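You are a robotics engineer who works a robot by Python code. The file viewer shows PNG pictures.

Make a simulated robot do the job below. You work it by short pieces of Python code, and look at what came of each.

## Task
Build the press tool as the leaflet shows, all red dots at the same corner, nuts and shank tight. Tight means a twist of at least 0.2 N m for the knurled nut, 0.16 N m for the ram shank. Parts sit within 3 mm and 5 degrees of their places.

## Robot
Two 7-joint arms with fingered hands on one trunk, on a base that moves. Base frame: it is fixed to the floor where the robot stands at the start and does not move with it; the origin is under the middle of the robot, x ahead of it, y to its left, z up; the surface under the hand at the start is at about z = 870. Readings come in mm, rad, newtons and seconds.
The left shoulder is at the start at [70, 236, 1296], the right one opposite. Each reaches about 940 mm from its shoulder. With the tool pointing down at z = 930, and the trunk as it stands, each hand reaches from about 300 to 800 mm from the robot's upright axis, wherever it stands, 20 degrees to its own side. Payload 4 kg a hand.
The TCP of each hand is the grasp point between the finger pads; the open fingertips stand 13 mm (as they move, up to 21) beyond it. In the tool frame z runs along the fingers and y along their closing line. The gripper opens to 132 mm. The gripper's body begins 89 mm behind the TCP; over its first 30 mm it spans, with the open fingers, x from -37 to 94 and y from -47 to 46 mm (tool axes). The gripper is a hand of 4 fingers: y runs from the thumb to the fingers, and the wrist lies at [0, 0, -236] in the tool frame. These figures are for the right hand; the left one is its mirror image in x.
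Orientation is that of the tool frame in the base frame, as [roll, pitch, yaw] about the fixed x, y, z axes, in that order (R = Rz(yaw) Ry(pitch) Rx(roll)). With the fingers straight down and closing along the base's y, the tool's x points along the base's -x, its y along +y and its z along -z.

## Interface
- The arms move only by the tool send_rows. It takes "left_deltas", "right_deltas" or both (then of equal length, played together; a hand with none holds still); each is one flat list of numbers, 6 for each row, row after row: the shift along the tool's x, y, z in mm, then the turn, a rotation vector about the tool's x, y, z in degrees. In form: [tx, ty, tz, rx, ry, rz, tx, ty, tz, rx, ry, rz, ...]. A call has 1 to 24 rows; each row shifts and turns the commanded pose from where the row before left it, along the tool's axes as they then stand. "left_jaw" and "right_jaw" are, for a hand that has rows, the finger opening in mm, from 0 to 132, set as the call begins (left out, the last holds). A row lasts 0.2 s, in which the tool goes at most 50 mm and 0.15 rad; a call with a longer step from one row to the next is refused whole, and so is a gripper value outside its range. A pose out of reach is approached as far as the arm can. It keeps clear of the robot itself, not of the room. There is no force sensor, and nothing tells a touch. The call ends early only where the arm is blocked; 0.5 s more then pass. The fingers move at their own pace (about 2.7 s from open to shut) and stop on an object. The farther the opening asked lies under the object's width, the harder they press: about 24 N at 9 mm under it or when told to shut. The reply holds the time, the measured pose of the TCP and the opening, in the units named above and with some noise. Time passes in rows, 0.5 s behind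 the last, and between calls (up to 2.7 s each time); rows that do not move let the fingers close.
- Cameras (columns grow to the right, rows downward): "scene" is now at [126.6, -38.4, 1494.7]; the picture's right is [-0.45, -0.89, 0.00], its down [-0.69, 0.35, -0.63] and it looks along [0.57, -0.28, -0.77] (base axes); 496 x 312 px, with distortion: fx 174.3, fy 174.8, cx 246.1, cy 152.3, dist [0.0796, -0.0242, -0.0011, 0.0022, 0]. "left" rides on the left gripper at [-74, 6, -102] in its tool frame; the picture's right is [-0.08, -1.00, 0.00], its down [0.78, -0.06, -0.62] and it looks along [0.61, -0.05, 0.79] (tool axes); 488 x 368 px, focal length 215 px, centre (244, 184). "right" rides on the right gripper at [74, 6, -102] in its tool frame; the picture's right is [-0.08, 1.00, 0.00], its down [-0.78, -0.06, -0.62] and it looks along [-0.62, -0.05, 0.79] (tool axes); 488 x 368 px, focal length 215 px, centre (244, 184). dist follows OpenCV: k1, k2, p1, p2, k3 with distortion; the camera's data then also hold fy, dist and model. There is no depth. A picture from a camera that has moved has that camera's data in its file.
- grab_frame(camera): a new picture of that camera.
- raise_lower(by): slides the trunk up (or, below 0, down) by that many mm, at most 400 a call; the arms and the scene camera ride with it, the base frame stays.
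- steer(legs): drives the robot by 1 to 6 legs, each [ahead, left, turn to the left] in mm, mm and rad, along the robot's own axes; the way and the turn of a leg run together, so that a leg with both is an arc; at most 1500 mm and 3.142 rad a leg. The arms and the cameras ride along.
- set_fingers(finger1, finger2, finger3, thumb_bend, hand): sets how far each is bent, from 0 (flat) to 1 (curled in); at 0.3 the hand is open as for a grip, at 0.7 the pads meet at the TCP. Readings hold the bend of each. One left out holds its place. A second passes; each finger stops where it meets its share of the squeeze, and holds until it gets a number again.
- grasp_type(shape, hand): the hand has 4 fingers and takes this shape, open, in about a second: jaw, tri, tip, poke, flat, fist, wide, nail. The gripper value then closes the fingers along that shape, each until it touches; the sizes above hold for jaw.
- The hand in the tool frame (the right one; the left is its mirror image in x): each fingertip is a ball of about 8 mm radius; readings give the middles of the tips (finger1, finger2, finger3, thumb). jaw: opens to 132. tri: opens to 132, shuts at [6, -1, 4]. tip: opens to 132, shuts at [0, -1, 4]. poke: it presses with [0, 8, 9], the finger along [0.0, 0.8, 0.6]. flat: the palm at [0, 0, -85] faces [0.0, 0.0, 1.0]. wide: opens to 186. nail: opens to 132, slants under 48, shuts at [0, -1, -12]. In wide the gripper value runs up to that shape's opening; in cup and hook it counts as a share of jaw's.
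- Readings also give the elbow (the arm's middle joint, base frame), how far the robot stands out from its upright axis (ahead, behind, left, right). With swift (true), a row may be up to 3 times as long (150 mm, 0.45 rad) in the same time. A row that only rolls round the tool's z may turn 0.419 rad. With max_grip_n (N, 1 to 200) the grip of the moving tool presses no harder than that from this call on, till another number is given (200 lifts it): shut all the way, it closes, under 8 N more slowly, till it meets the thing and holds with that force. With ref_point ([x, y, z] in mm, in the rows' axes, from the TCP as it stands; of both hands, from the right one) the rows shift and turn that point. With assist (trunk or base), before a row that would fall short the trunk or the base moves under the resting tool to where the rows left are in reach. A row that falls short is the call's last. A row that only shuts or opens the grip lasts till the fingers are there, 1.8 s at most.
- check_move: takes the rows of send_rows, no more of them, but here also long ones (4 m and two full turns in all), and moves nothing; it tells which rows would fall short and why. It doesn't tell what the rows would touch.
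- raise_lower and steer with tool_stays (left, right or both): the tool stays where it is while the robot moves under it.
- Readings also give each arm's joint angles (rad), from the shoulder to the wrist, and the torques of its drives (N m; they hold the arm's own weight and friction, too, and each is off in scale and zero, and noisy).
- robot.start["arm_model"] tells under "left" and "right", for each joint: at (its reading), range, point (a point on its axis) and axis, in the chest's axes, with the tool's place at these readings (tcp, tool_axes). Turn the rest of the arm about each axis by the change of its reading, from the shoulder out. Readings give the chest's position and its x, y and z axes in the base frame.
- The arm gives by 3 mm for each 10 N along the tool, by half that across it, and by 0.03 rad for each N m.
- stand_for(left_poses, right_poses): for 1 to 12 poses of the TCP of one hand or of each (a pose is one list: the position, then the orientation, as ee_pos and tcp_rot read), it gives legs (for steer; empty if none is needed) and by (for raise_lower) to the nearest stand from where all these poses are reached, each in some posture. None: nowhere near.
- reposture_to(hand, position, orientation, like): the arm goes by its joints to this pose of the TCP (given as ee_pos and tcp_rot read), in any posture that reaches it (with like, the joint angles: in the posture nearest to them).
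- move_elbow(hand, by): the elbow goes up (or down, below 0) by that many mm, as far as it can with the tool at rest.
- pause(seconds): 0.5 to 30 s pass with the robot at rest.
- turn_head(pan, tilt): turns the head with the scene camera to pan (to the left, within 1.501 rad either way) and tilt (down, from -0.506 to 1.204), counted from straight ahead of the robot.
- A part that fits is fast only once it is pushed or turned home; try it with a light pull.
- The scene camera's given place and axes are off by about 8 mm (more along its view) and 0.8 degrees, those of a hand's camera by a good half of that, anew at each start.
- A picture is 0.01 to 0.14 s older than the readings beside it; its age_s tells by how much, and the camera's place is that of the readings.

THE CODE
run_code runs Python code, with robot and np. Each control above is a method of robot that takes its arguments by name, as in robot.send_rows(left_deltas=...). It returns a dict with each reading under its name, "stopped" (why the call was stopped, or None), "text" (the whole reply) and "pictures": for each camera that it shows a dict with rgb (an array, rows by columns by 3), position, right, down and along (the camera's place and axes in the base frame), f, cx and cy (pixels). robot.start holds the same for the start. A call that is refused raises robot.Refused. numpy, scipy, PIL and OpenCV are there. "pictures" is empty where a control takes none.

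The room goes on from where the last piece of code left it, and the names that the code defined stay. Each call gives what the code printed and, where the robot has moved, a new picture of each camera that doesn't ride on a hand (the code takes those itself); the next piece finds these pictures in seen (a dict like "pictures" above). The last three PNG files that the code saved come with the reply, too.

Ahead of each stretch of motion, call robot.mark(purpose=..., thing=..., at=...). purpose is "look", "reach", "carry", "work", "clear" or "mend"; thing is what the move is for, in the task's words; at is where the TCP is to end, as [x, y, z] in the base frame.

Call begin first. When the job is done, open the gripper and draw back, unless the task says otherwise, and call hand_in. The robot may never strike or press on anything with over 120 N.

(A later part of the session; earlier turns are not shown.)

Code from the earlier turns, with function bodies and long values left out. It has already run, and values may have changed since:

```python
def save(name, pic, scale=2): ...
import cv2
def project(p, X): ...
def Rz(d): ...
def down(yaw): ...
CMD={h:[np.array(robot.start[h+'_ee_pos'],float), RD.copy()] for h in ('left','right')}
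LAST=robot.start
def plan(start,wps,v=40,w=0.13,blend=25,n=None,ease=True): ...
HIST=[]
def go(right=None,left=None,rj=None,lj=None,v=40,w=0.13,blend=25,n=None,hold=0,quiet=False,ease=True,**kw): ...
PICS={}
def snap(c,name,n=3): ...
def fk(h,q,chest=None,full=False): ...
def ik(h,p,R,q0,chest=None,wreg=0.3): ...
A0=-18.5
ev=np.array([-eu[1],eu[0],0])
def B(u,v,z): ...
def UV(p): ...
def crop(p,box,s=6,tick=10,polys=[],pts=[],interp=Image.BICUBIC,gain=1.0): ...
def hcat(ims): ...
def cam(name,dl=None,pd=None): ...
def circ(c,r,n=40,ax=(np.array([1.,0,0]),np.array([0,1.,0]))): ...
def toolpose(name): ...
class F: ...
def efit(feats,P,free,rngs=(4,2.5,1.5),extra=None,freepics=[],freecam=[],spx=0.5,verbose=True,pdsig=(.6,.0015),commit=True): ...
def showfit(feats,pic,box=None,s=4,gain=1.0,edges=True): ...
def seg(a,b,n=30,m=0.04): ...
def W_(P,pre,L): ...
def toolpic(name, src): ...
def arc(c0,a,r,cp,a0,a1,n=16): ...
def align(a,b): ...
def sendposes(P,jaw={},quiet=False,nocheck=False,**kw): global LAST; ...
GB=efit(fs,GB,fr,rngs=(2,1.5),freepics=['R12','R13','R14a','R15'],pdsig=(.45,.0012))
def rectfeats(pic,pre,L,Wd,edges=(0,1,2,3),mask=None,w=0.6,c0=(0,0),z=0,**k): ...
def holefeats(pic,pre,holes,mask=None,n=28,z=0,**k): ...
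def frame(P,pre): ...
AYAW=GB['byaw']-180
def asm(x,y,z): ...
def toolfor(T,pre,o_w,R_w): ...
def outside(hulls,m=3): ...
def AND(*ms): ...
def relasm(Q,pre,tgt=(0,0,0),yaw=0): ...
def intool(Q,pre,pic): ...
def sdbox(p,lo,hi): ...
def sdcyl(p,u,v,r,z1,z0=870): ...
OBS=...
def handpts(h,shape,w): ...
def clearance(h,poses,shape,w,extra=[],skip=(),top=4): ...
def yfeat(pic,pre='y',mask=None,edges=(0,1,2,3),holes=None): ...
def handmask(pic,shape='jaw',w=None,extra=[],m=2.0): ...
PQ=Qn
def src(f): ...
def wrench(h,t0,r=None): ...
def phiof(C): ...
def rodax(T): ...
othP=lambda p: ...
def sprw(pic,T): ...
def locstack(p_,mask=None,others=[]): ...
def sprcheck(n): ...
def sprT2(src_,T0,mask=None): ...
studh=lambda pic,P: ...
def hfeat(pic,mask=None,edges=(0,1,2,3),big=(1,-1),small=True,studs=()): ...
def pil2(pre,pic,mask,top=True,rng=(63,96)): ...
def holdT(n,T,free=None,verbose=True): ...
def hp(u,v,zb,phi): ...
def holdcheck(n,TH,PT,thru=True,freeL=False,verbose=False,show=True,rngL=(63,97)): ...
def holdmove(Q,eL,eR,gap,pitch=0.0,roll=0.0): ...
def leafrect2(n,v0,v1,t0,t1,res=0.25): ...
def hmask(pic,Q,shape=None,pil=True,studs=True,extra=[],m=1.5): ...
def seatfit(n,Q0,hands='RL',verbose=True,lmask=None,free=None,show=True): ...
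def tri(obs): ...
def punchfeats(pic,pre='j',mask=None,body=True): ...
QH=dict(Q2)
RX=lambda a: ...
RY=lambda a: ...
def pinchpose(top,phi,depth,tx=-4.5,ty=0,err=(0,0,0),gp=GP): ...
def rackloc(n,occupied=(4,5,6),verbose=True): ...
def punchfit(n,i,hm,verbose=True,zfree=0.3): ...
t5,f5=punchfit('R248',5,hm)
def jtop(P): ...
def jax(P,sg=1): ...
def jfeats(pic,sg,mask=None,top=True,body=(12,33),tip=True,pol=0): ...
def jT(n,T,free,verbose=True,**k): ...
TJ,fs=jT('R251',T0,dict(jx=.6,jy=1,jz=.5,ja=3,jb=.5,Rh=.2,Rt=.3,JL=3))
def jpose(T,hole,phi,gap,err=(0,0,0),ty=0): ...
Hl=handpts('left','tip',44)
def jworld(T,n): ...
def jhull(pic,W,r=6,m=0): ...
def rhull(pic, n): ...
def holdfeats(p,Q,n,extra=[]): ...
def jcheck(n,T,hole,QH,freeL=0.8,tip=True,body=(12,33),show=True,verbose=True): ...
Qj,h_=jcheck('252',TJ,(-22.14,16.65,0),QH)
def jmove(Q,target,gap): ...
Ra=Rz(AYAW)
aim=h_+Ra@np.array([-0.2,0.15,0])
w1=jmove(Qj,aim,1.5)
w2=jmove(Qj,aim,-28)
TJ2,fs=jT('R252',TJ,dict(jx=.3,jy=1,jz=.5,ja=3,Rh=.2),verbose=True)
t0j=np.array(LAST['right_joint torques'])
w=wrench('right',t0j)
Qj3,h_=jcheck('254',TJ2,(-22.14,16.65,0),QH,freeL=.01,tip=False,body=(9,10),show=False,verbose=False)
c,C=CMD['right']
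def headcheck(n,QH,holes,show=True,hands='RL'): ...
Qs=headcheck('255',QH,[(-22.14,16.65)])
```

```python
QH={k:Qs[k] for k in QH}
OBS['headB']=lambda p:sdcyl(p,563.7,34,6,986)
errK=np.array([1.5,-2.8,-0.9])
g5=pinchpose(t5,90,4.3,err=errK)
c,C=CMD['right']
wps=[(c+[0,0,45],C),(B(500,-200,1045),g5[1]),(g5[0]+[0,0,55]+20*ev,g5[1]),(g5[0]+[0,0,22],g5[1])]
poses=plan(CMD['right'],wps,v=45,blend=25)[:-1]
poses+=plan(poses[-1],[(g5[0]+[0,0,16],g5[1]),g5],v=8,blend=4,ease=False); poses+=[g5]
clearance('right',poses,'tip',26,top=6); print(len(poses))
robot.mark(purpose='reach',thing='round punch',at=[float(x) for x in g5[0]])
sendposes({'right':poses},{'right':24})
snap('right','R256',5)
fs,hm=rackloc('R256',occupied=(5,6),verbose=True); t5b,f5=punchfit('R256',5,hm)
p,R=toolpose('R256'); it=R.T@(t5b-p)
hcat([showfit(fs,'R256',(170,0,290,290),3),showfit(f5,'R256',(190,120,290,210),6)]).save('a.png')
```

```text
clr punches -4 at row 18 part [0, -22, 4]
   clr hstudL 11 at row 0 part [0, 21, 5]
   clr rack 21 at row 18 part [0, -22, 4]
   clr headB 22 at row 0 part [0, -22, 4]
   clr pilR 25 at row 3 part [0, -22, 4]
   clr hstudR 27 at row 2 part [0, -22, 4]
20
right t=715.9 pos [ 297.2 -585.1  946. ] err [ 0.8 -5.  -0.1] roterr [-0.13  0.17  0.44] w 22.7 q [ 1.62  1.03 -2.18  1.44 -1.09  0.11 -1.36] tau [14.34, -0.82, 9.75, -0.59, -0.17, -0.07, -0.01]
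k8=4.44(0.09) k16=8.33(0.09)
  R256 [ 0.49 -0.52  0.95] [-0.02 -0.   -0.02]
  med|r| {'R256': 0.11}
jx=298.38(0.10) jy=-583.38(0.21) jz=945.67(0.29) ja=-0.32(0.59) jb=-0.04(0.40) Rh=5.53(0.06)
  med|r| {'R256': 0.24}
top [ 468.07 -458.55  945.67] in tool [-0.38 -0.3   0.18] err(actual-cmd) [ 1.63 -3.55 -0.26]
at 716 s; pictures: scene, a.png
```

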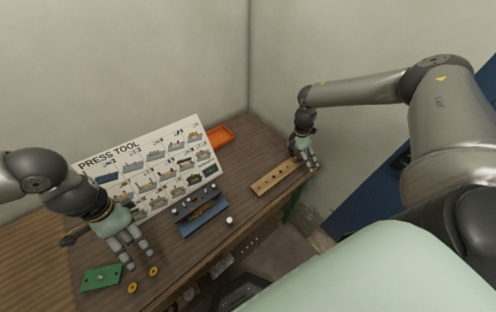

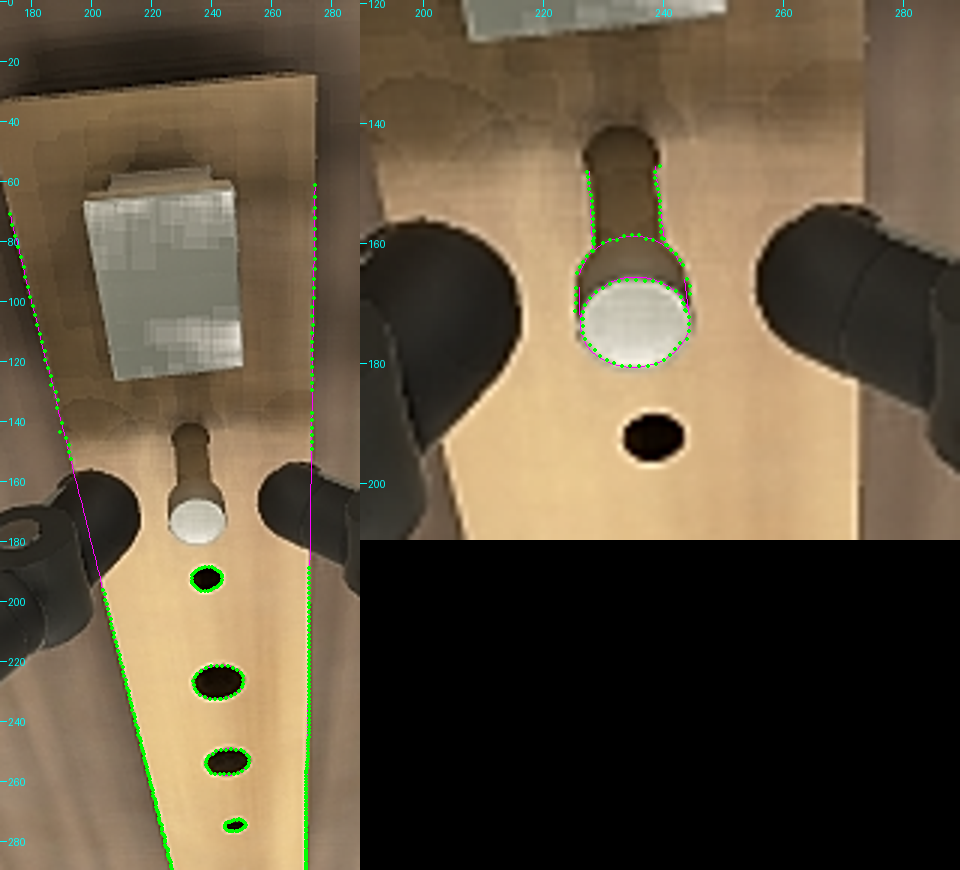

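```python
c,C=CMD['right']; c=c+C@np.array([-0.3,0,0.7])
sendposes({'right':[(c,C)]*4},{'right':3},max_grip_n=10)
assert 7<LAST['right_gripper_width']<13
snap('right','R257',3)
TJb,fs=jT('R257',TJ,dict(jx=.6,jy=1,jz=.4,ja=3,Rh=.2),tip=False)
assert abs(TJb['jx'])<1.6
TJb['ja']=5.5; TJb['jy']=0.0
errA=np.array([-0.3,-0.8,-1.3])
hv=jpose(TJb,W_(QH,'h',(22.12,-7.54,0)),90,6,errA)
OBS['punches']=lambda p:sdbox(p,(457,-518,870),(481,-489,946))
c,C=CMD['right']
poses=plan(CMD['right'],[(c+[0,0,30],C)],v=9,ease=False)
poses+=plan(poses[-1],[(c+[0,0,60],C),(B(485,-340,1075),C),(hv[0]+[0,0,48]-12*ev,hv[1]),hv],v=40,blend=22); poses+=[hv]
ext=[list(jtop(TJb)+jax(TJb)*s_)+[4] for s_ in(20,30,40,50,55)]
clearance('right',poses,'tip',10,extra=ext,top=6,skip=('rack',))
robot.mark(purpose='carry',thing='round punch',at=[float(x) for x in asm(22.1,-7.5,86)])
sendposes({'right':poses})
snap('right','R258',5); snap('left','L258',6)
TJb,fs=jT('R258',TJb,dict(jx=.6,jy=1,jz=.4,ja=3,Rh=.2),tip=False)
Qj,h_=jcheck('258',TJb,(22.12,-7.54,0),QH,freeL=.3)
```

```text
right t=718.0 pos [ 297.  -584.2  946.3] err [ 0.6 -4.4  0.9] roterr [-0.13  0.17  0.44] w 8.7 q [ 1.62  1.03 -2.18  1.43 -1.09  0.11 -1.36] tau [14.4, -1.02, 9.67, -0.83, -0.15, -0.04, -0.01]
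jx=-1.25(0.27) jy=0.71(0.10) jz=-0.65(0.36) ja=5.21(0.37) Rh=5.39(0.06)
  med|r| {'tR257': 0.17}
   clr holder 6 at row 18 part [-1, -5, 54]
   clr hstudR 12 at row 17 part [-1, -5, 49]
   clr punches 24 at row 0 part [0, -14, 4]
   clr pilR 26 at row 15 part [-1, -5, 54]
   clr rwall 38 at row 0 part [78, 6, -108]
   clr headB 40 at row 18 part [-1, -5, 54]
right t=722.5 pos [ 506.1 -182.7 1041.7] err [-1.9 -1.1 -0.4] roterr [-0.28  0.31  0.33] w 8.7 q [ 1.76  0.17 -2.02  1.68 -1.17  0.23 -0.29] tau [17.59, 1.34, 10.84, -0.6, 0.01, -0.02, -0.03]
jx=-1.65(0.27) jy=0.44(0.10) jz=-0.87(0.36) ja=5.17(0.41) Rh=5.71(0.06)
  med|r| {'tR258': 0.22}
hx=522.38(0.20) hy=-162.62(0.21) hz=977.97(0.28) ha=-0.19(0.19) hb=0.04(0.36) hc=0.03(0.12)
  R258 [ 0.05 -1.1  -0.45] [-0.02 -0.05  0.08]
  L258 [-0.17  1.31  0.68] [ 0.07 -0.01  0.05]
  med|r| {'L258': 0.25, 'R258': 0.14}
jx=507.18(0.09) jy=-181.01(0.12) jz=1042.35(0.14) ja=-0.48(0.23) jb=0.44(0.20) JL=57.57(0.28)
  med|r| {'L258': 0.31, 'R258': 0.21}
holder [array([ 0.25, -0.2 , 74.21]), array([-0.17, -0.04, -0.23])] 
tip-hole [ 0.77 -1.22  6.78] top-hole [ 0.17 -0.96 64.35] L 57.6
at 722 s; pictures: scene, a.png
```

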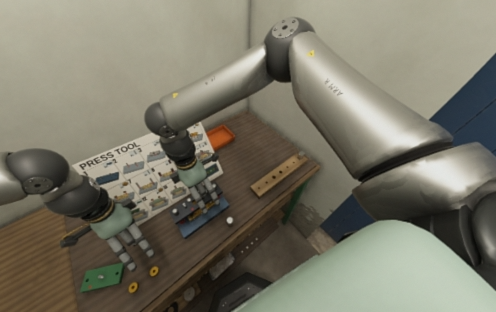

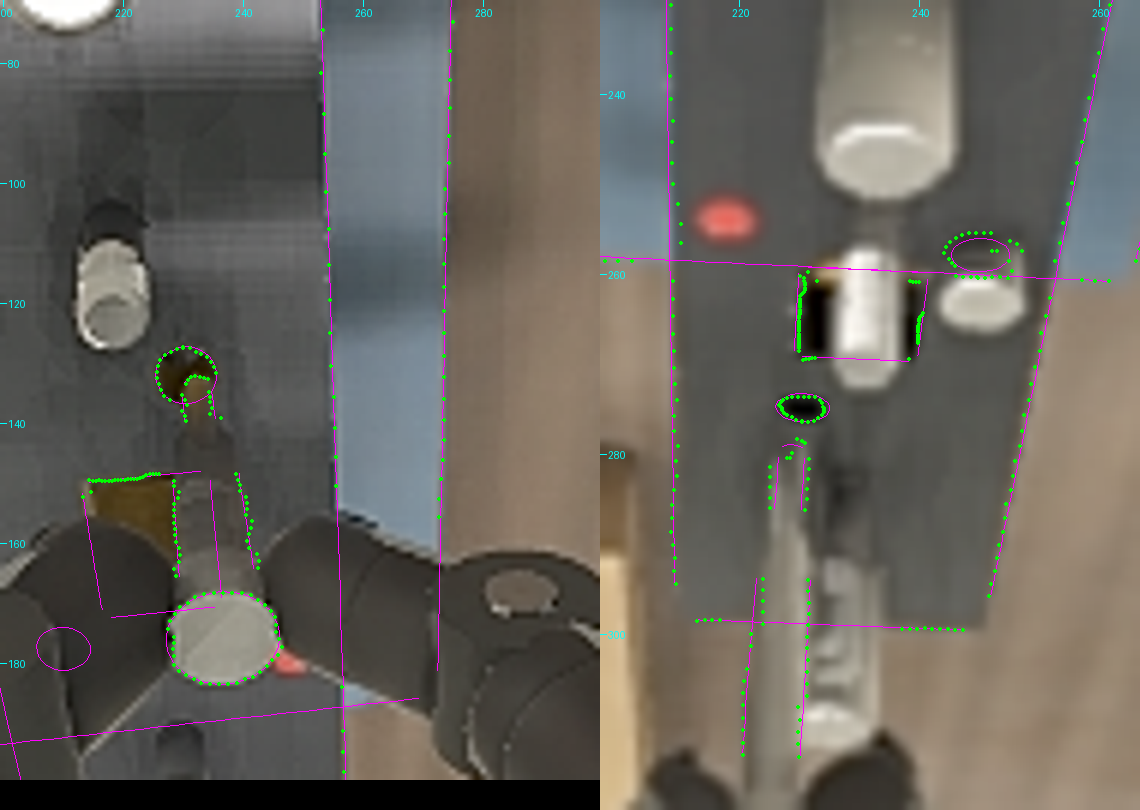

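```python
aim=h_+Ra@np.array([-0.2,0.1,0])
t0j=np.array(LAST['right_joint torques'])
w1=jmove(Qj,aim,3); w2=jmove(Qj,aim,-27)
sendposes({'right':[w1]+plan(w1,[w2],v=5)})
print('wrench',wrench('right',t0j).round(1))
snap('right','R259',5); snap('left','L259',6)
Qj2,h_=jcheck('259',TJb,(22.12,-7.54,0),QH,freeL=.01,tip=False,body=(12,22))
```

```text
right t=724.6 pos [ 509.  -182.8 1009.2] err [-0.1 -1.2  0.9] roterr [-0.45  0.22  0.33] w 8.7 q [ 1.7   0.16 -2.05  1.64 -1.13  0.18 -0.31] tau [16.94, 1.13, 10.56, -0.21, -0.03, -0.01, 0.01]
wrench [-0.6  0.4 -1. ]
hx=522.34(0.20) hy=-162.71(0.20) hz=977.97(0.28) ha=-0.26(0.20) hb=-0.21(0.37) hc=0.10(0.12)
  R259 [ 0.06 -0.93  0.2 ] [-0.06 -0.02  0.03]
  L259 [-0.33  0.94  0.37] [0.09 0.01 0.08]
  med|r| {'L259': 0.23, 'R259': 0.13}
jx=508.24(0.09) jy=-181.70(0.12) jz=1009.37(0.15) ja=1.56(1.00) jb=-0.41(0.62) JL=57.55(0.01)
  med|r| {'L259': 0.18, 'R259': 0.19}
holder [array([ 0.35, -0.22, 74.21]), array([ 0.09, -0.02, -0.16])] 
tip-hole [ -1.23   0.14 -26.11] top-hole [ 0.38  0.25 31.41] L 57.5
at 725 s; pictures: scene, a.png
```

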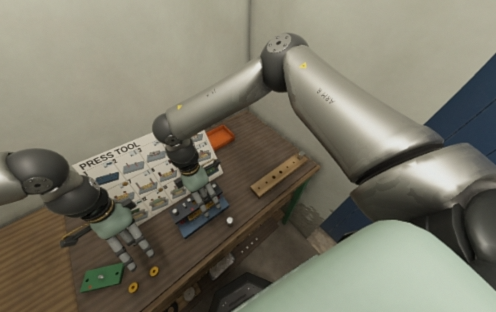

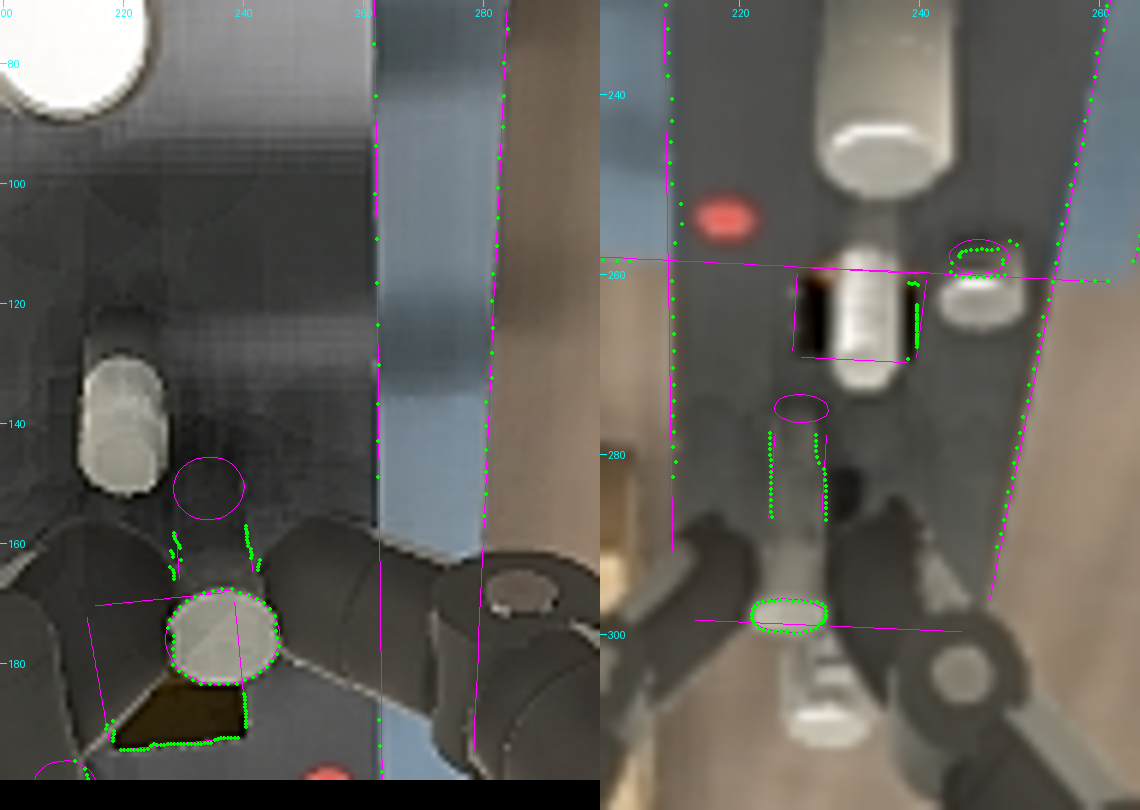

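```python
c,C=CMD['right']; t0j=np.array(LAST['right_joint torques'])
go(right=[(c+Ra@np.array([-0.2,-0.3,-18.4]),C)],v=4)
w=wrench('right',t0j); print('wrench',w.round(1))
c,C=CMD['right']
robot.mark(purpose='clear',thing='round punch',at=[float(x) for x in c+[0,0,10]])
sendposes({'right':[(c,C)]*2+[(c+[0,0,4],C),(c+[0,0,10],C)]},{'right':26})
snap('right','R260',4); snap('left','L260',5)
Qs=headcheck('260',QH,[(22.12,-7.54)])
save('b.png',PICS['R260'])
```

```text
right t=726.4 pos [ 508.3 -182.3  992. ] err [-0.6 -1.   2.1] roterr [-0.3  -0.07  0.32] w 8.9 q [ 1.66  0.16 -2.06  1.62 -1.11  0.16 -0.32] tau [13.72, 0.03, 8.23, -0.22, 0.3, 0.07, -0.05]
wrench [ 0.7  0.8 -8.9]
right t=728.7 pos [ 507.4 -181.7 1000. ] err [-1.5 -0.4  0.1] roterr [-0.12  0.29  0.27] w 29.1 q [ 1.68  0.16 -2.05  1.63 -1.12  0.17 -0.32] tau [17.18, 0.3, 10.52, -0.67, -0.11, 0.16, -0.03]
holder [array([ 0.35, -0.09, 74.21]), array([-0.18, -0.01, -0.11])]
head top - hole [-0.71  0.15 10.28] 5.68
at 729 s; pictures: scene, a.png, b.png
```

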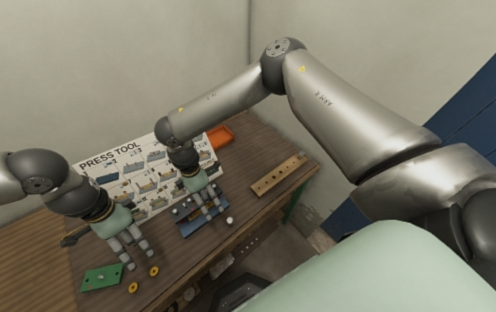

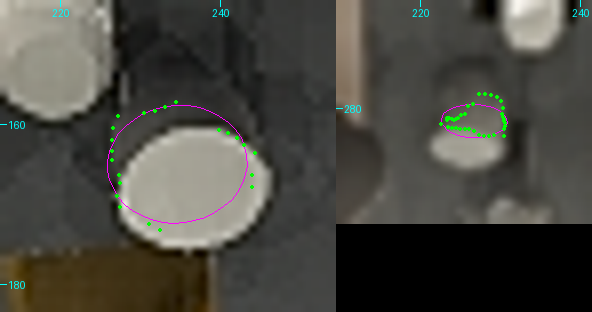

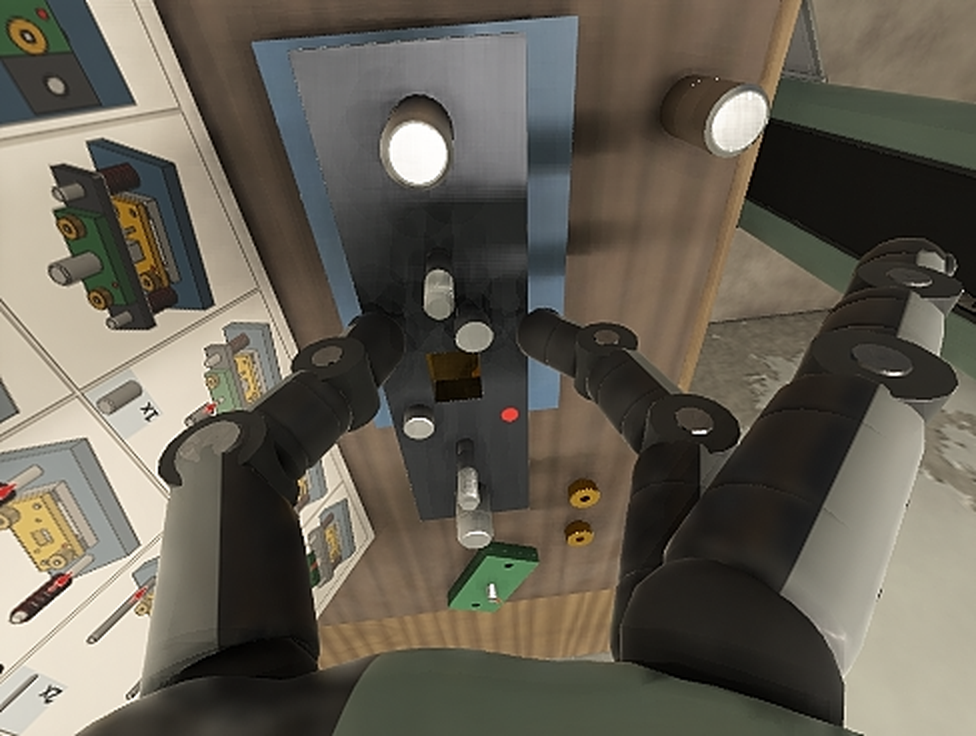

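```python
def headcheck(n,QH,holes,show=True,hands='RL',z0=None):
    pics=[s_+n for s_ in hands]; Q=dict(QH); hs={}
    for p in pics: hs[p]=[cv2.convexHull(project(cam(p),W_(Q,'h',np.vstack([circ((x,y,z),6.5,12) for x,y in [xy] for z in(0,15)]))).astype(np.float32)) for xy in [(22.12,-7.54),(-22.14,16.65)]]
    fs=sum([holdfeats(p,Q,n,hs[p]) for p in pics],[])
    Q=efit(fs,Q,{'h'+k:.5 for k in 'xyzabc'},freepics=pics,pdsig=(2,.003),rngs=(5,3,2,1.5),verbose=False)
    print('holder',[x.round(2) for x in relasm(Q,'h')]); Ra=Rz(AYAW); fa=[]
    for x,y in holes:
        best=None
        for z in ([z0] if z0 else (8.2,11,14)):
            t=W_(Q,'h',(x,y,z)); Q2=dict(Q); Q2.update(jx=t[0],jy=t[1],jz=t[2],ja=0,jb=0,Rh=5.7)
            fj=[F(p,lambda P,c:arc(jtop(P),np.array([0,0,1.]),P['Rh'],c,-180,180,40),None,minc=6) for p in pics]
            Q2=efit(fj,Q2,dict(jx=.8,jy=.8,jz=5,Rh=.2),rngs=(4,2.5,1.5),verbose=False)
            sc=sum((f.ok&(np.abs(f.r)<0.6)).sum() for f in fj)
            if best is None or sc>best[0]: best=(sc,Q2,fj)
        sc,Q2,fj=best; fa+=fj
        print('head top - hole',(Ra.T@(jtop(Q2)-W_(Q,'h',(x,y,0)))).round(2),round(Q2['Rh'],2),'inliers',sc)
    if show: hcat([showfit(fa,p,s=8,gain=1.3) for p in pics]).save('a.png')
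    return Q2
Qs=headcheck('260',QH,[(-22.14,16.65),(22.12,-7.54)])
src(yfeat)
print({k:v for k,v in PQ.items() if k.startswith('y')})
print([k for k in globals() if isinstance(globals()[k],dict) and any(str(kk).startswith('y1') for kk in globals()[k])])
```

```text
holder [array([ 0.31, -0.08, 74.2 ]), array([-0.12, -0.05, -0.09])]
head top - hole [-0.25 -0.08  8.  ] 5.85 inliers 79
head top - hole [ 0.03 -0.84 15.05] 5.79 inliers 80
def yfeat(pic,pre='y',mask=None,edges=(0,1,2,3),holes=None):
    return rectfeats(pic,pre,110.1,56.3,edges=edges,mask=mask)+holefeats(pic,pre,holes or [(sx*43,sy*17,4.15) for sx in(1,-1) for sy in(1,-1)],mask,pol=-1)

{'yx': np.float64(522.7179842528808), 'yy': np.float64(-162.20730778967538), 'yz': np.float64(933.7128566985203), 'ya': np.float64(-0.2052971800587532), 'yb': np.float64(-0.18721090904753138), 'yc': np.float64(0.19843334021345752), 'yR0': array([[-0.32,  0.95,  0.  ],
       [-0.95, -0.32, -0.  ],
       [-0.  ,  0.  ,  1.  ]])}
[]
at 729 s; pictures: a.png
```

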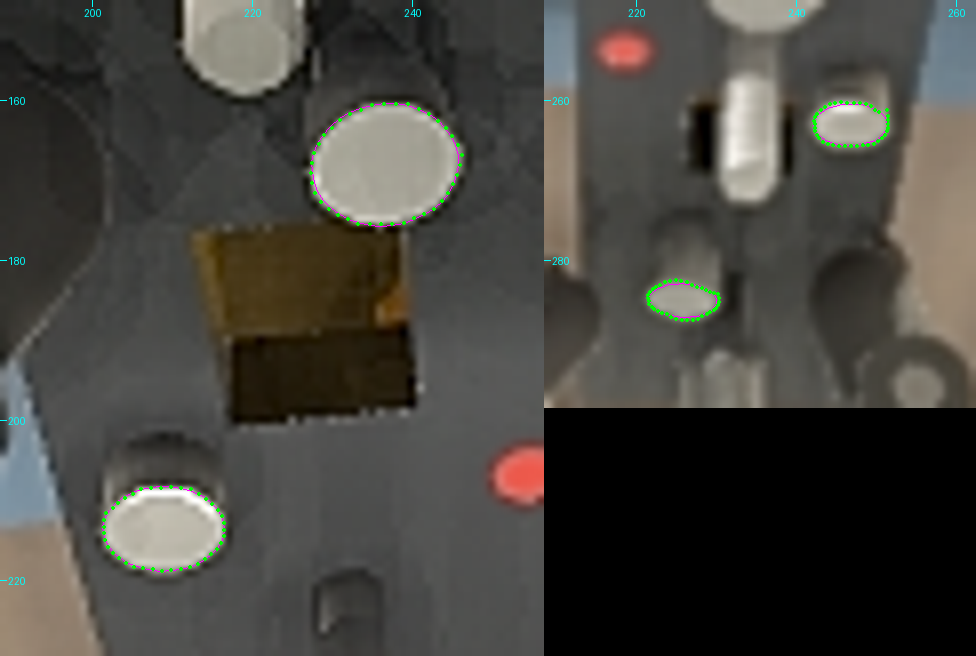

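```python
headF=jtop(Qs); nrm=Ra@np.array([0.35,0.94,0])
err=toolpose('R260')[0]-PICS['R260']['cmd'][0]; print(err)
c,C=CMD['right']
# finger ball centre (tool) at opening 20: (0,18,4.8); wanted 2 mm from the head along -nrm
fb=np.array([0,18.0,4.8]); want=headF-[0,0,3.6]-nrm*(6+7.6+2.2)
tg=(want-C@fb-err,C); print(Ra.T@(tg[0]-c))
clearance('right',[(tg[0]+err,C)],'tip',20)
robot.mark(purpose='mend',thing='round punch',at=[float(x) for x in tg[0]+3*nrm])
go(right=[tg],rj=20,v=4,hold=1)
snap('right','R261',4); snap('left','L261',5)
Qs=headcheck('261',QH,[(22.12,-7.54)],z0=15)
p,R=toolpose('R261'); print('head in tool',R.T@(jtop(Qs)-p),np.array(LAST['right_fingertips'])[[1,3]])
hcat([crop(PICS['R261'],(195,135,285,205),8,gain=1.5),crop(PICS['L261'],(205,255,265,315),8,gain=1.5)]).save('a.png')
```

```text
[-0.93 -1.12 -0.21]
[-6.63  2.63 -7.1 ]
   clr holder -0 at row 0 part [0, -19, 4]
   clr hstudR 16 at row 0 part [0, -19, 4]
   clr headB 24 at row 0 part [0, -19, 4]
   clr nutR 32 at row 0 part [0, -19, 4]
right t=730.0 pos [ 511.4 -176.8  993.8] err [-2.1 -1.   1. ] roterr [-0.21  0.2   0.44] w 20.7 q [ 1.66  0.14 -2.06  1.6  -1.12  0.17 -0.32] tau [16.2, 0.53, 9.49, -0.02, 0.03, 0.04, 0.02]
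holder [array([ 0.22, -0.08, 74.04]), array([-0.12,  0.07, -0.12])]
head top - hole [ 0.25 -0.14 14.06] 5.77 inliers 24
head in tool [5.46 3.53 1.69] [[  0.6  17.2   5.6]
 [  0.6 -17.    2.2]]
at 730 s; pictures: scene, a.png
```

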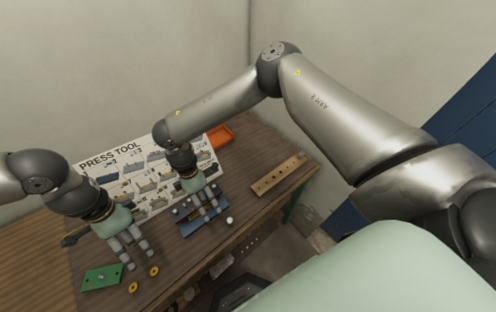

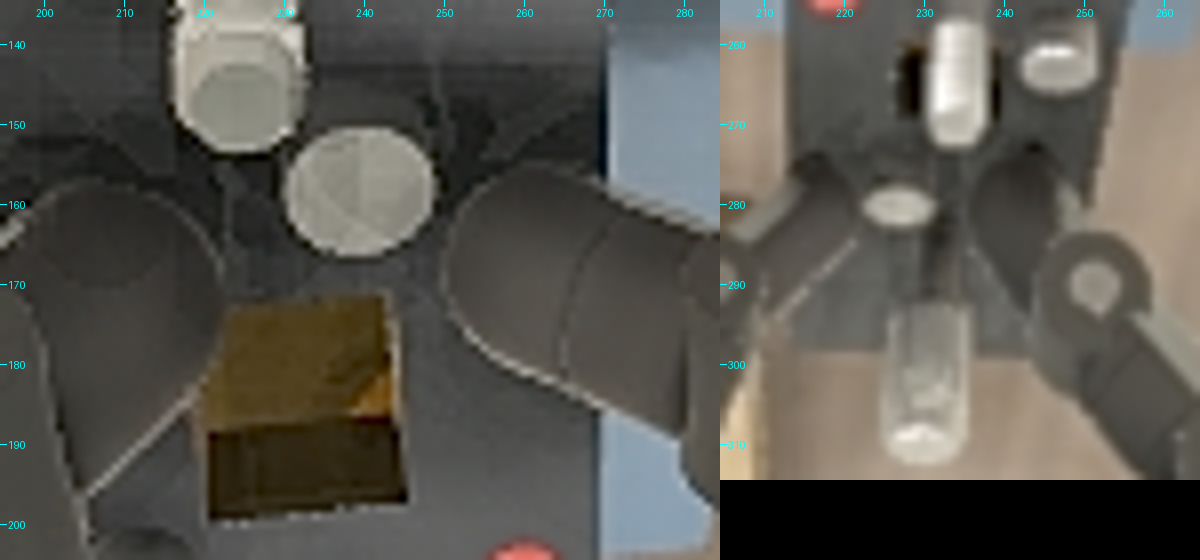

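```python
Qs=headcheck('261',QH,[(-22.14,16.65),(22.12,-7.54)])
```

```text
holder [array([ 0.19, -0.08, 74.05]), array([-0.1 ,  0.06, -0.11])]
head top - hole [-0.28  0.06  7.91] 5.91 inliers 77
head top - hole [0.2  0.31 8.32] 5.76 inliers 80
at 730 s; pictures: a.png
```

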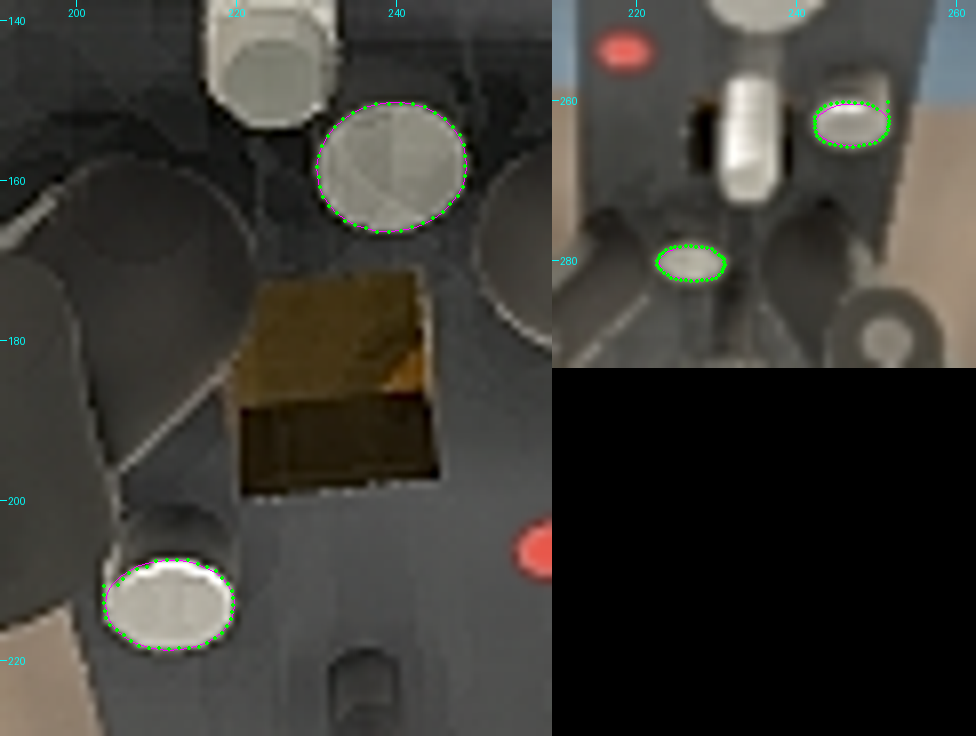

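```python
QH={k:Qs[k] for k in QH}
OBS['headF']=lambda p:sdcyl(p,539.5,-10,6,986)
t6=W_(GB,'k',(-270,0,36.1))
SQ=dict(cx=t6[0],cy=t6[1],cz=t6[2],cyaw=GB['kyaw'],cL=26.5,cW=22,cbL=23.4,cbW=18)
fs=rectfeats('R256','c','cL','cW',minc=4)+rectfeats('R38','c','cL','cW',minc=4)+rectfeats('R41','c','cL','cW',edges=(1,),minc=4)
for n in('R38','R41'):
    for sx,sy in((1,1),(1,-1),(-1,-1)):
        fs.append(F(n,lambda P,c,sx=sx,sy=sy:W_(P,'c',seg((sx*P['cbL']/2,sy*P['cbW']/2,-34),(sx*P['cbL']/2,sy*P['cbW']/2,-18),12)),None,minc=2,w=.5))
SQ=efit(fs,SQ,dict(cx=2,cy=2,cz=.4,cyaw=3,cL=2,cW=2,cbL=.6,cbW=.6),rngs=(5,3,1.5))
print(UV([SQ['cx'],SQ['cy'],SQ['cz']]),SQ['cyaw']-A0)
hcat([showfit(fs,'R256',s=6),showfit(fs,'R38',s=6),showfit(fs,'R41',s=4)]).save('a.png')
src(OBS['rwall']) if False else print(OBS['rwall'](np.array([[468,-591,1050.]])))
```

```text
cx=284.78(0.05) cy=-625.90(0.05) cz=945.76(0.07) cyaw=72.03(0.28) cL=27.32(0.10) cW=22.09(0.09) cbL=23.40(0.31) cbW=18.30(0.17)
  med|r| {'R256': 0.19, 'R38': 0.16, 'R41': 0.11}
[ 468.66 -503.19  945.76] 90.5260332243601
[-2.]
at 730 s; pictures: a.png
```

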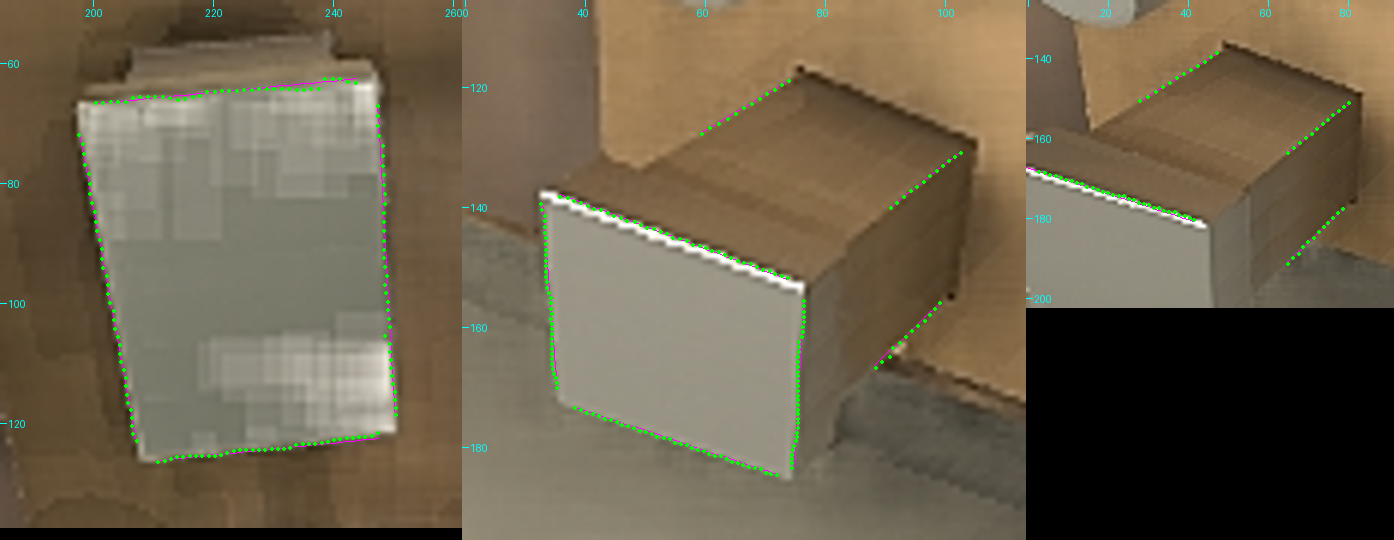

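```python
t6=np.array([SQ['cx'],SQ['cy'],SQ['cz']]); errK=np.array([1.5,-3.3,-0.5])
hov=pinchpose(t6,-89.5,-14,tx=-2.5,err=errK)
c,C=CMD['right']
wps=[(c+[0,0,50],C),(B(510,-200,1050),down(A0+15)),(B(475,-440,1020),down(A0-70)),(hov[0]+[0,0,30],hov[1]),hov]
poses=plan(CMD['right'],wps,v=45,w=0.145,blend=25); poses+=[hov]
clearance('right',poses,'tip',36,top=6); print(len(poses))
ch=(np.array(LAST['chest position']),np.array(LAST['chest axes']).T); q=np.array(LAST['right_joint angles'])
for p,R in poses[::4]+[poses[-1]]:
    q,e_=ik('right',p,R,q,ch); P_,Q_,pts_,ax_=fk('right',q,ch,True); print(q.round(2),round(e_,1),'elbow',UV(pts_[3]).round(),'wrist',UV(pts_[5]).round())
XL=CMD['left'][0]+Hl[:,:3]@CMD['left'][1].T; Hr=handpts('right','tip',36)
print('hands',min((np.linalg.norm(XL[:,None]-(p+Hr[:,:3]@R.T)[None],axis=2)-Hl[:,3][:,None]-Hr[:,3][None]).min() for p,R in poses))
print('elbow now',UV(LAST['right_elbow']),[UV(r['right_elbow']).round() for r in HIST if 715<r['time_s']<719])
```

```text
clr punches 10 at row 24 part [0, 26, 5]
   clr holder 19 at row 0 part [0, -27, 4]
   clr headF 22 at row 0 part [0, 26, 5]
   clr hstudR 22 at row 0 part [0, -27, 4]
   clr pilR 25 at row 3 part [0, -27, 4]
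   clr headB 28 at row 0 part [0, -27, 4]
26
[ 1.69  0.15 -2.03  1.62 -1.14  0.19 -0.31] 0.0 elbow [ 441. -231. 1444.] wrist [ 564.   -6. 1248.]
[ 1.74  0.4  -1.99  1.81 -1.2   0.13  0.12] 0.0 elbow [ 406. -309. 1460.] wrist [ 544.  -83. 1281.]
[ 1.75  0.64 -1.99  1.92 -1.23  0.05  0.55] 0.0 elbow [ 356. -377. 1455.] wrist [ 520. -166. 1285.]
[ 1.75  0.86 -2.    1.92 -1.25  0.01  0.9 ] 0.0 elbow [ 299. -427. 1446.] wrist [ 502. -253. 1280.]
[ 1.73  1.04 -2.01  1.81 -1.26  0.01  1.19] 0.0 elbow [ 245. -457. 1433.] wrist [ 489. -345. 1268.]
[ 1.69  1.16 -2.01  1.62 -1.24  0.03  1.47] 0.0 elbow [ 209. -471. 1422.] wrist [ 475. -438. 1255.]
[ 1.56  1.18 -2.02  1.43 -1.07  0.06  1.63] 0.0 elbow [ 199. -474. 1399.] wrist [ 457. -501. 1200.]
[ 1.56  1.18 -2.02  1.43 -1.07  0.06  1.63] 0.0 elbow [ 199. -474. 1399.] wrist [ 457. -501. 1200.]
hands 91.57573855635901
elbow now [ 441.9  -228.07 1430.  ] [array([ 246., -456., 1405.]), array([ 246., -456., 1405.])]
at 730 s; pictures: none, as the robot has not moved
```

```python
robot.mark(purpose='reach',thing='square punch',at=[float(x) for x in pinchpose(t6,-89.5,4.3,tx=-2.5)[0]])
sendposes({'right':poses},{'right':36})
snap('right','R262',5); print(UV(LAST['right_elbow']))
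save('a.png',PICS['R262'])
```

```text
right t=736.2 pos [ 285.5 -627.8  964.6] err [ 1.4 -4.9  0.7] roterr [-0.05  0.02  0.25] w 37.2 q [ 1.56  1.17 -2.02  1.41 -1.07  0.06  1.62] tau [12.56, -0.39, 10.73, -0.3, 0.21, -0.05, -0.06]
[ 198.09 -476.05 1400.4 ]
at 736 s; pictures: scene, a.png
```

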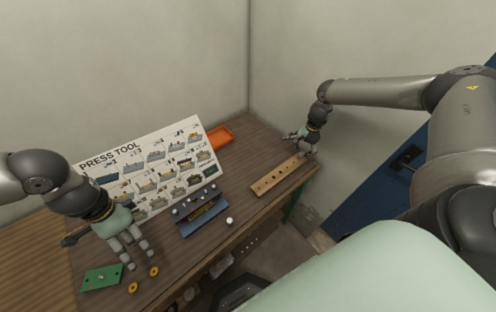

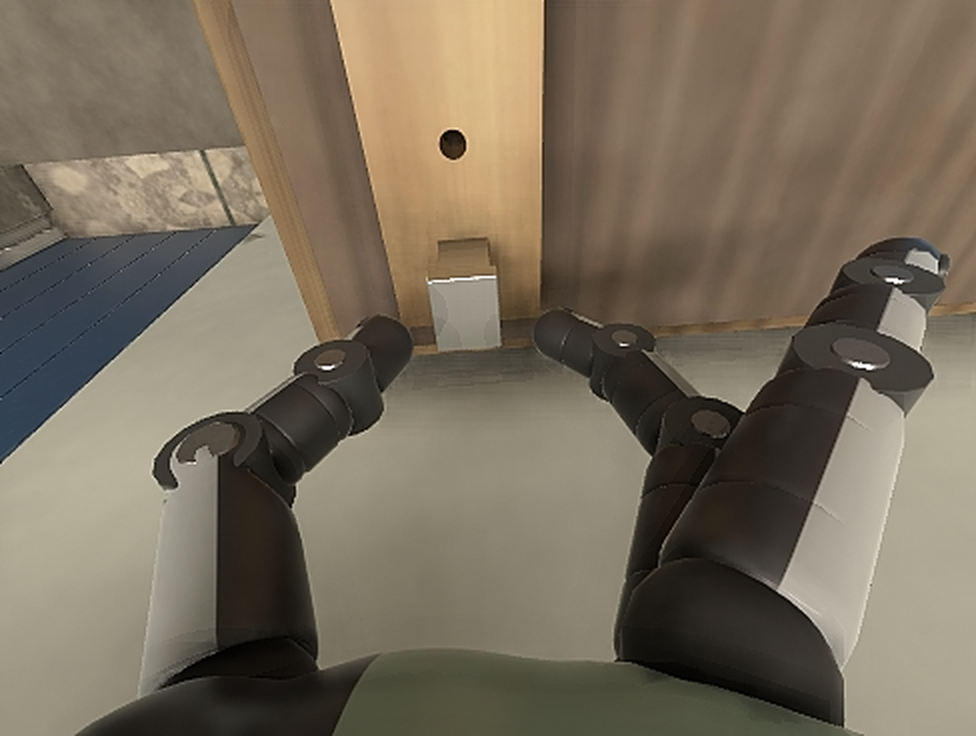

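```python
def sqloc(n,verbose=True):
    hm=handmask(n,'tip'); hs=[cv2.convexHull(project(cam(n),W_(GB,'k',np.vstack([circ((-270,0,z),18,12) for z in (0,37)]))).astype(np.float32))]
    m=AND(hm,outside(hs,1.5)); P={**GB,**SQ,'k8':4.45}
    fs=[F(n,lambda P,c,sd=sd:W_(P,'k',seg((-290,sd*30,0),(-150,sd*30,0),90)),m,w=0.4,chan=[1,.6,0],minc=6) for sd in (1,-1)]
    fs+=holefeats(n,'k',[(-45*i,0,'k8') for i in (4,5)],m,minc=6)
    fs+=rectfeats(n,'c','cL','cW',mask=hm,minc=4)
    P=efit(fs,P,dict(k8=.2),freepics=[n],pdsig=(3,.004),rngs=(6,4,2.5,1.5),verbose=verbose)
    p,R=toolpose(n); T=intool(SQ,'c',n); o,Rt=frame(T,'c')
    print('in tool',o.round(2),'x axis',Rt[:,0].round(3),'z',Rt[:,2].round(3),'err',(p-PICS[n]['cmd'][0]).round(2))
    return fs,T
fs,TS=sqloc('R262')
err=toolpose('R262')[0]-PICS['R262']['cmd'][0]
g6=pinchpose(t6,-89.7,4.5,tx=-2.5,err=err,gp=np.array([0,-0.6,3.8]))
go(right=[g6],rj=32,v=7,hold=1)
snap('right','R263',5)
fs2,TS=sqloc('R263')
hcat([showfit(fs,'R262',(160,0,290,200),4),showfit(fs2,'R263',(160,0,290,210),4)]).save('a.png')
```

```text
k8=4.49(0.06)
  R262 [ 1.58 -1.44 -0.36] [ 0.09 -0.02  0.1 ]
  med|r| {'R262': 0.14}
in tool [ 0.52 -2.72 17.58] x axis [1.   0.01 0.  ] z [ 0.    0.04 -1.  ] err [ 2.42 -4.15 -0.46]
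right t=737.5 pos [ 284.3 -627.2  946. ] err [ 1.5 -5.3  0.5] roterr [-0.05  0.02  0.45] w 31.6 q [ 1.51  1.16 -2.02  1.39 -1.02  0.06  1.62] tau [12.77, 0.81, 10.54, -0.33, 0.12, -0.06, -0.03]
k8=4.57(0.05)
  R263 [ 1.08 -1.94  0.72] [0.01 0.02 0.05]
  med|r| {'R263': 0.13}
in tool [-0.07 -0.36 -0.71] x axis [1.   0.01 0.  ] z [ 0.    0.04 -1.  ] err [ 2.4  -4.06 -0.48]
at 738 s; pictures: scene, a.png
```

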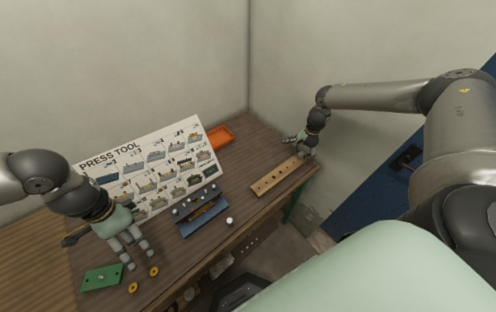

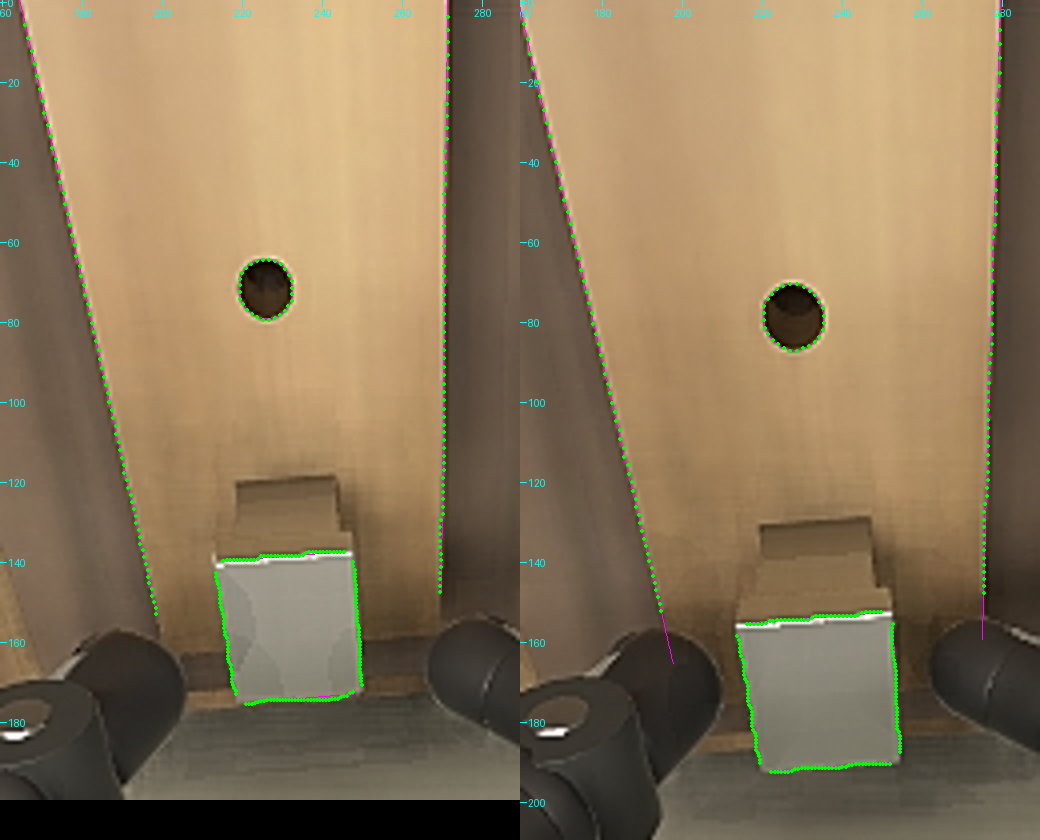

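```python
c,C=CMD['right']
sendposes({'right':[(c,C)]*4},{'right':12},max_grip_n=12)
print(np.array(LAST['right_fingertips']))
assert 17<LAST['right_gripper_width']<23
snap('right','R264',3)
robot.mark(purpose='carry',thing='square punch',at=[float(x) for x in asm(-5,0,86)])
go(right=[(c+[0,0,42],C)],v=7)
snap('right','R265',5)
hcat([crop(PICS['R264'],(185,100,290,210),6,gain=1.2),crop(PICS['R265'],(185,100,290,210),6,gain=1.2)]).save('a.png')
```

```text
right t=739.4 pos [ 284.2 -627.1  945.6] err [ 1.4 -5.2  0.1] roterr [-0.04  0.07  0.62] w 18.9 q [ 1.51  1.16 -2.02  1.39 -1.02  0.06  1.62] tau [13.42, 1.09, 11.03, -0.35, 0.2, -0.08, -0.01]
[[ 23.2  83.6   0.5]
 [ -0.3  16.1   4.7]
 [-22.9  85.7   0.9]
 [ -0.6 -17.4   2.6]]
right t=741.3 pos [ 284.7 -625.2  987.9] err [ 1.9 -3.3  0.4] roterr [-0.07 -0.03  0.56] w 18.9 q [ 1.59  1.2  -1.98  1.45 -1.14  0.05  1.62] tau [13.34, -1.37, 11.82, -0.5, 0.09, 0.01, -0.04]
at 741 s; pictures: scene, a.png
```

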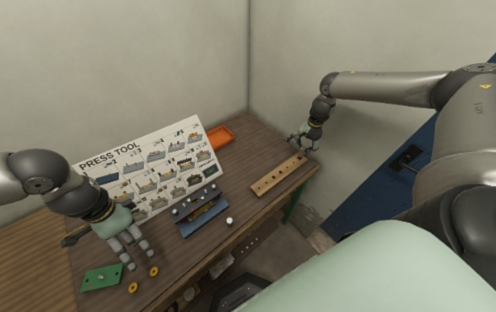

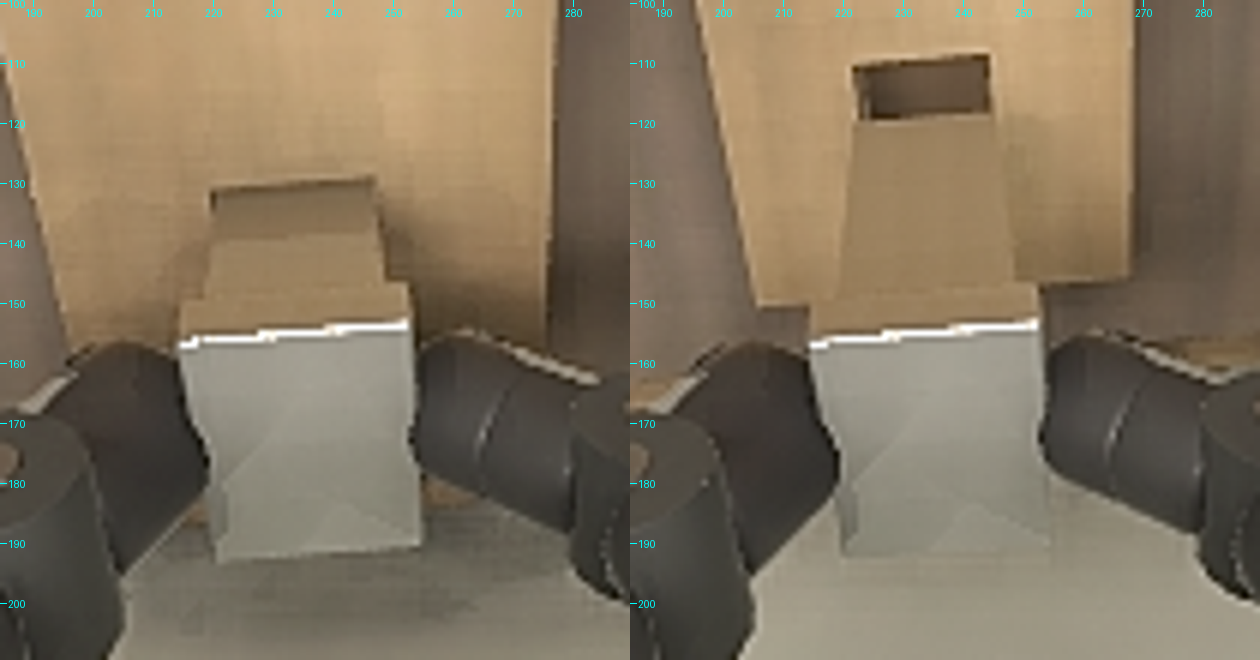

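```python
def sqfeats(pic,sx=1,zr=(-20,-56),bottom=True,top=True,mask=None,topmask=None):
    fs=[]
    if top: fs+=rectfeats(pic,'c','cL','cW',minc=4,mask=topmask)
    if zr: fs+=[F(pic,lambda P,c,sy=sy:W_(P,'c',seg((sx*P['cbL']/2,sy*P['cbW']/2,zr[0]),(sx*P['cbL']/2,sy*P['cbW']/2,zr[1]),24)),mask,minc=2,w=.6) for sy in(1,-1)]
    if bottom: fs.append(F(pic,lambda P,c:W_(P,'c',seg((sx*P['cbL']/2,-P['cbW']/2,-P['cH']),(sx*P['cbL']/2,P['cbW']/2,-P['cH']),20,.1)),mask,minc=3))
    return fs
tm=lambda uv:(uv[:,1]<161)|(uv[:,1]>183)
def sqT(n,T,free,verbose=True,**k):
    t=toolpic('t'+n,n); fs=sqfeats(t,topmask=tm,**k); return efit(fs,T,free,rngs=(3,2,1.5),verbose=verbose),fs
TS.update(cH=59,cbW=18.2,cbL=23.4,cL=27.3,cW=22.1)
TS,fs=sqT('R265',TS,dict(cx=.7,cy=1,cz=.6,ca=2,cb=1.5,cc=2,cH=.5,cbW=.3))
showfit(fs,'tR265',(195,105,275,200),9).save('a.png')
o,Rt=frame(TS,'c'); print(o,Rt.round(3))
errA=np.array([-0.6,-1.0,-0.3])
def sqpose(T,gap,err=errA):
    h=W_(QH,'h',(-5,0.06,0)); oh,Rh=frame(QH,'h'); yaw=np.degrees(np.arctan2(Rh[1,0],Rh[0,0]))
    p,R=toolfor(T,'c',h+[0,0,gap+T['cH']],Rz(yaw)); return (p-err,R)
hv=sqpose(TS,6)
c,C=CMD['right']; Rl=down(A0-89.7).T@C
wps=[(c+[0,0,25]+10*ev,C),(B(478,-430,1045),down(A0-68)@Rl),(B(505,-200,1085),down(A0+15)@Rl),(hv[0]+[0,0,45]-10*ev,hv[1]),hv]
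poses=plan(CMD['right'],wps,v=40,w=0.135,blend=22); poses+=[hv]
ext=[list(W_(TS,'c',(sx*8,sy*5.5,-s_)))+[5] for s_ in(20,35,54) for sx in(1,-1) for sy in(1,-1)]
OBS.pop('punches',None)
clearance('right',poses,'tip',20,extra=ext,top=7); print(len(poses),phiof(hv[1]))
```

```text
cx=-0.28(0.27) cy=-0.14(0.15) cz=-0.85(0.41) ca=0.02(0.32) cb=-0.27(0.24) cc=0.22(0.61) cH=58.94(0.48) cbW=18.36(0.20)
  med|r| {'tR265': 0.15}
[-0.28 -0.14 -0.85] [[ 1.    0.01  0.01]
 [ 0.01 -1.    0.04]
 [ 0.01 -0.04 -1.  ]]
   clr headB 3 at row 26 part [-9, -8, 53]
   clr holder 6 at row 26 part [7, -8, 53]
   clr headF 9 at row 26 part [7, 3, 53]
   clr hstudR 20 at row 22 part [-9, -8, 53]
   clr hstudL 21 at row 26 part [-9, 4, 34]
   clr pilR 23 at row 20 part [-9, -8, 53]
   clr rack 36 at row 0 part [7, -8, 53]
28 90.5009916642359
at 741 s; pictures: a.png
```

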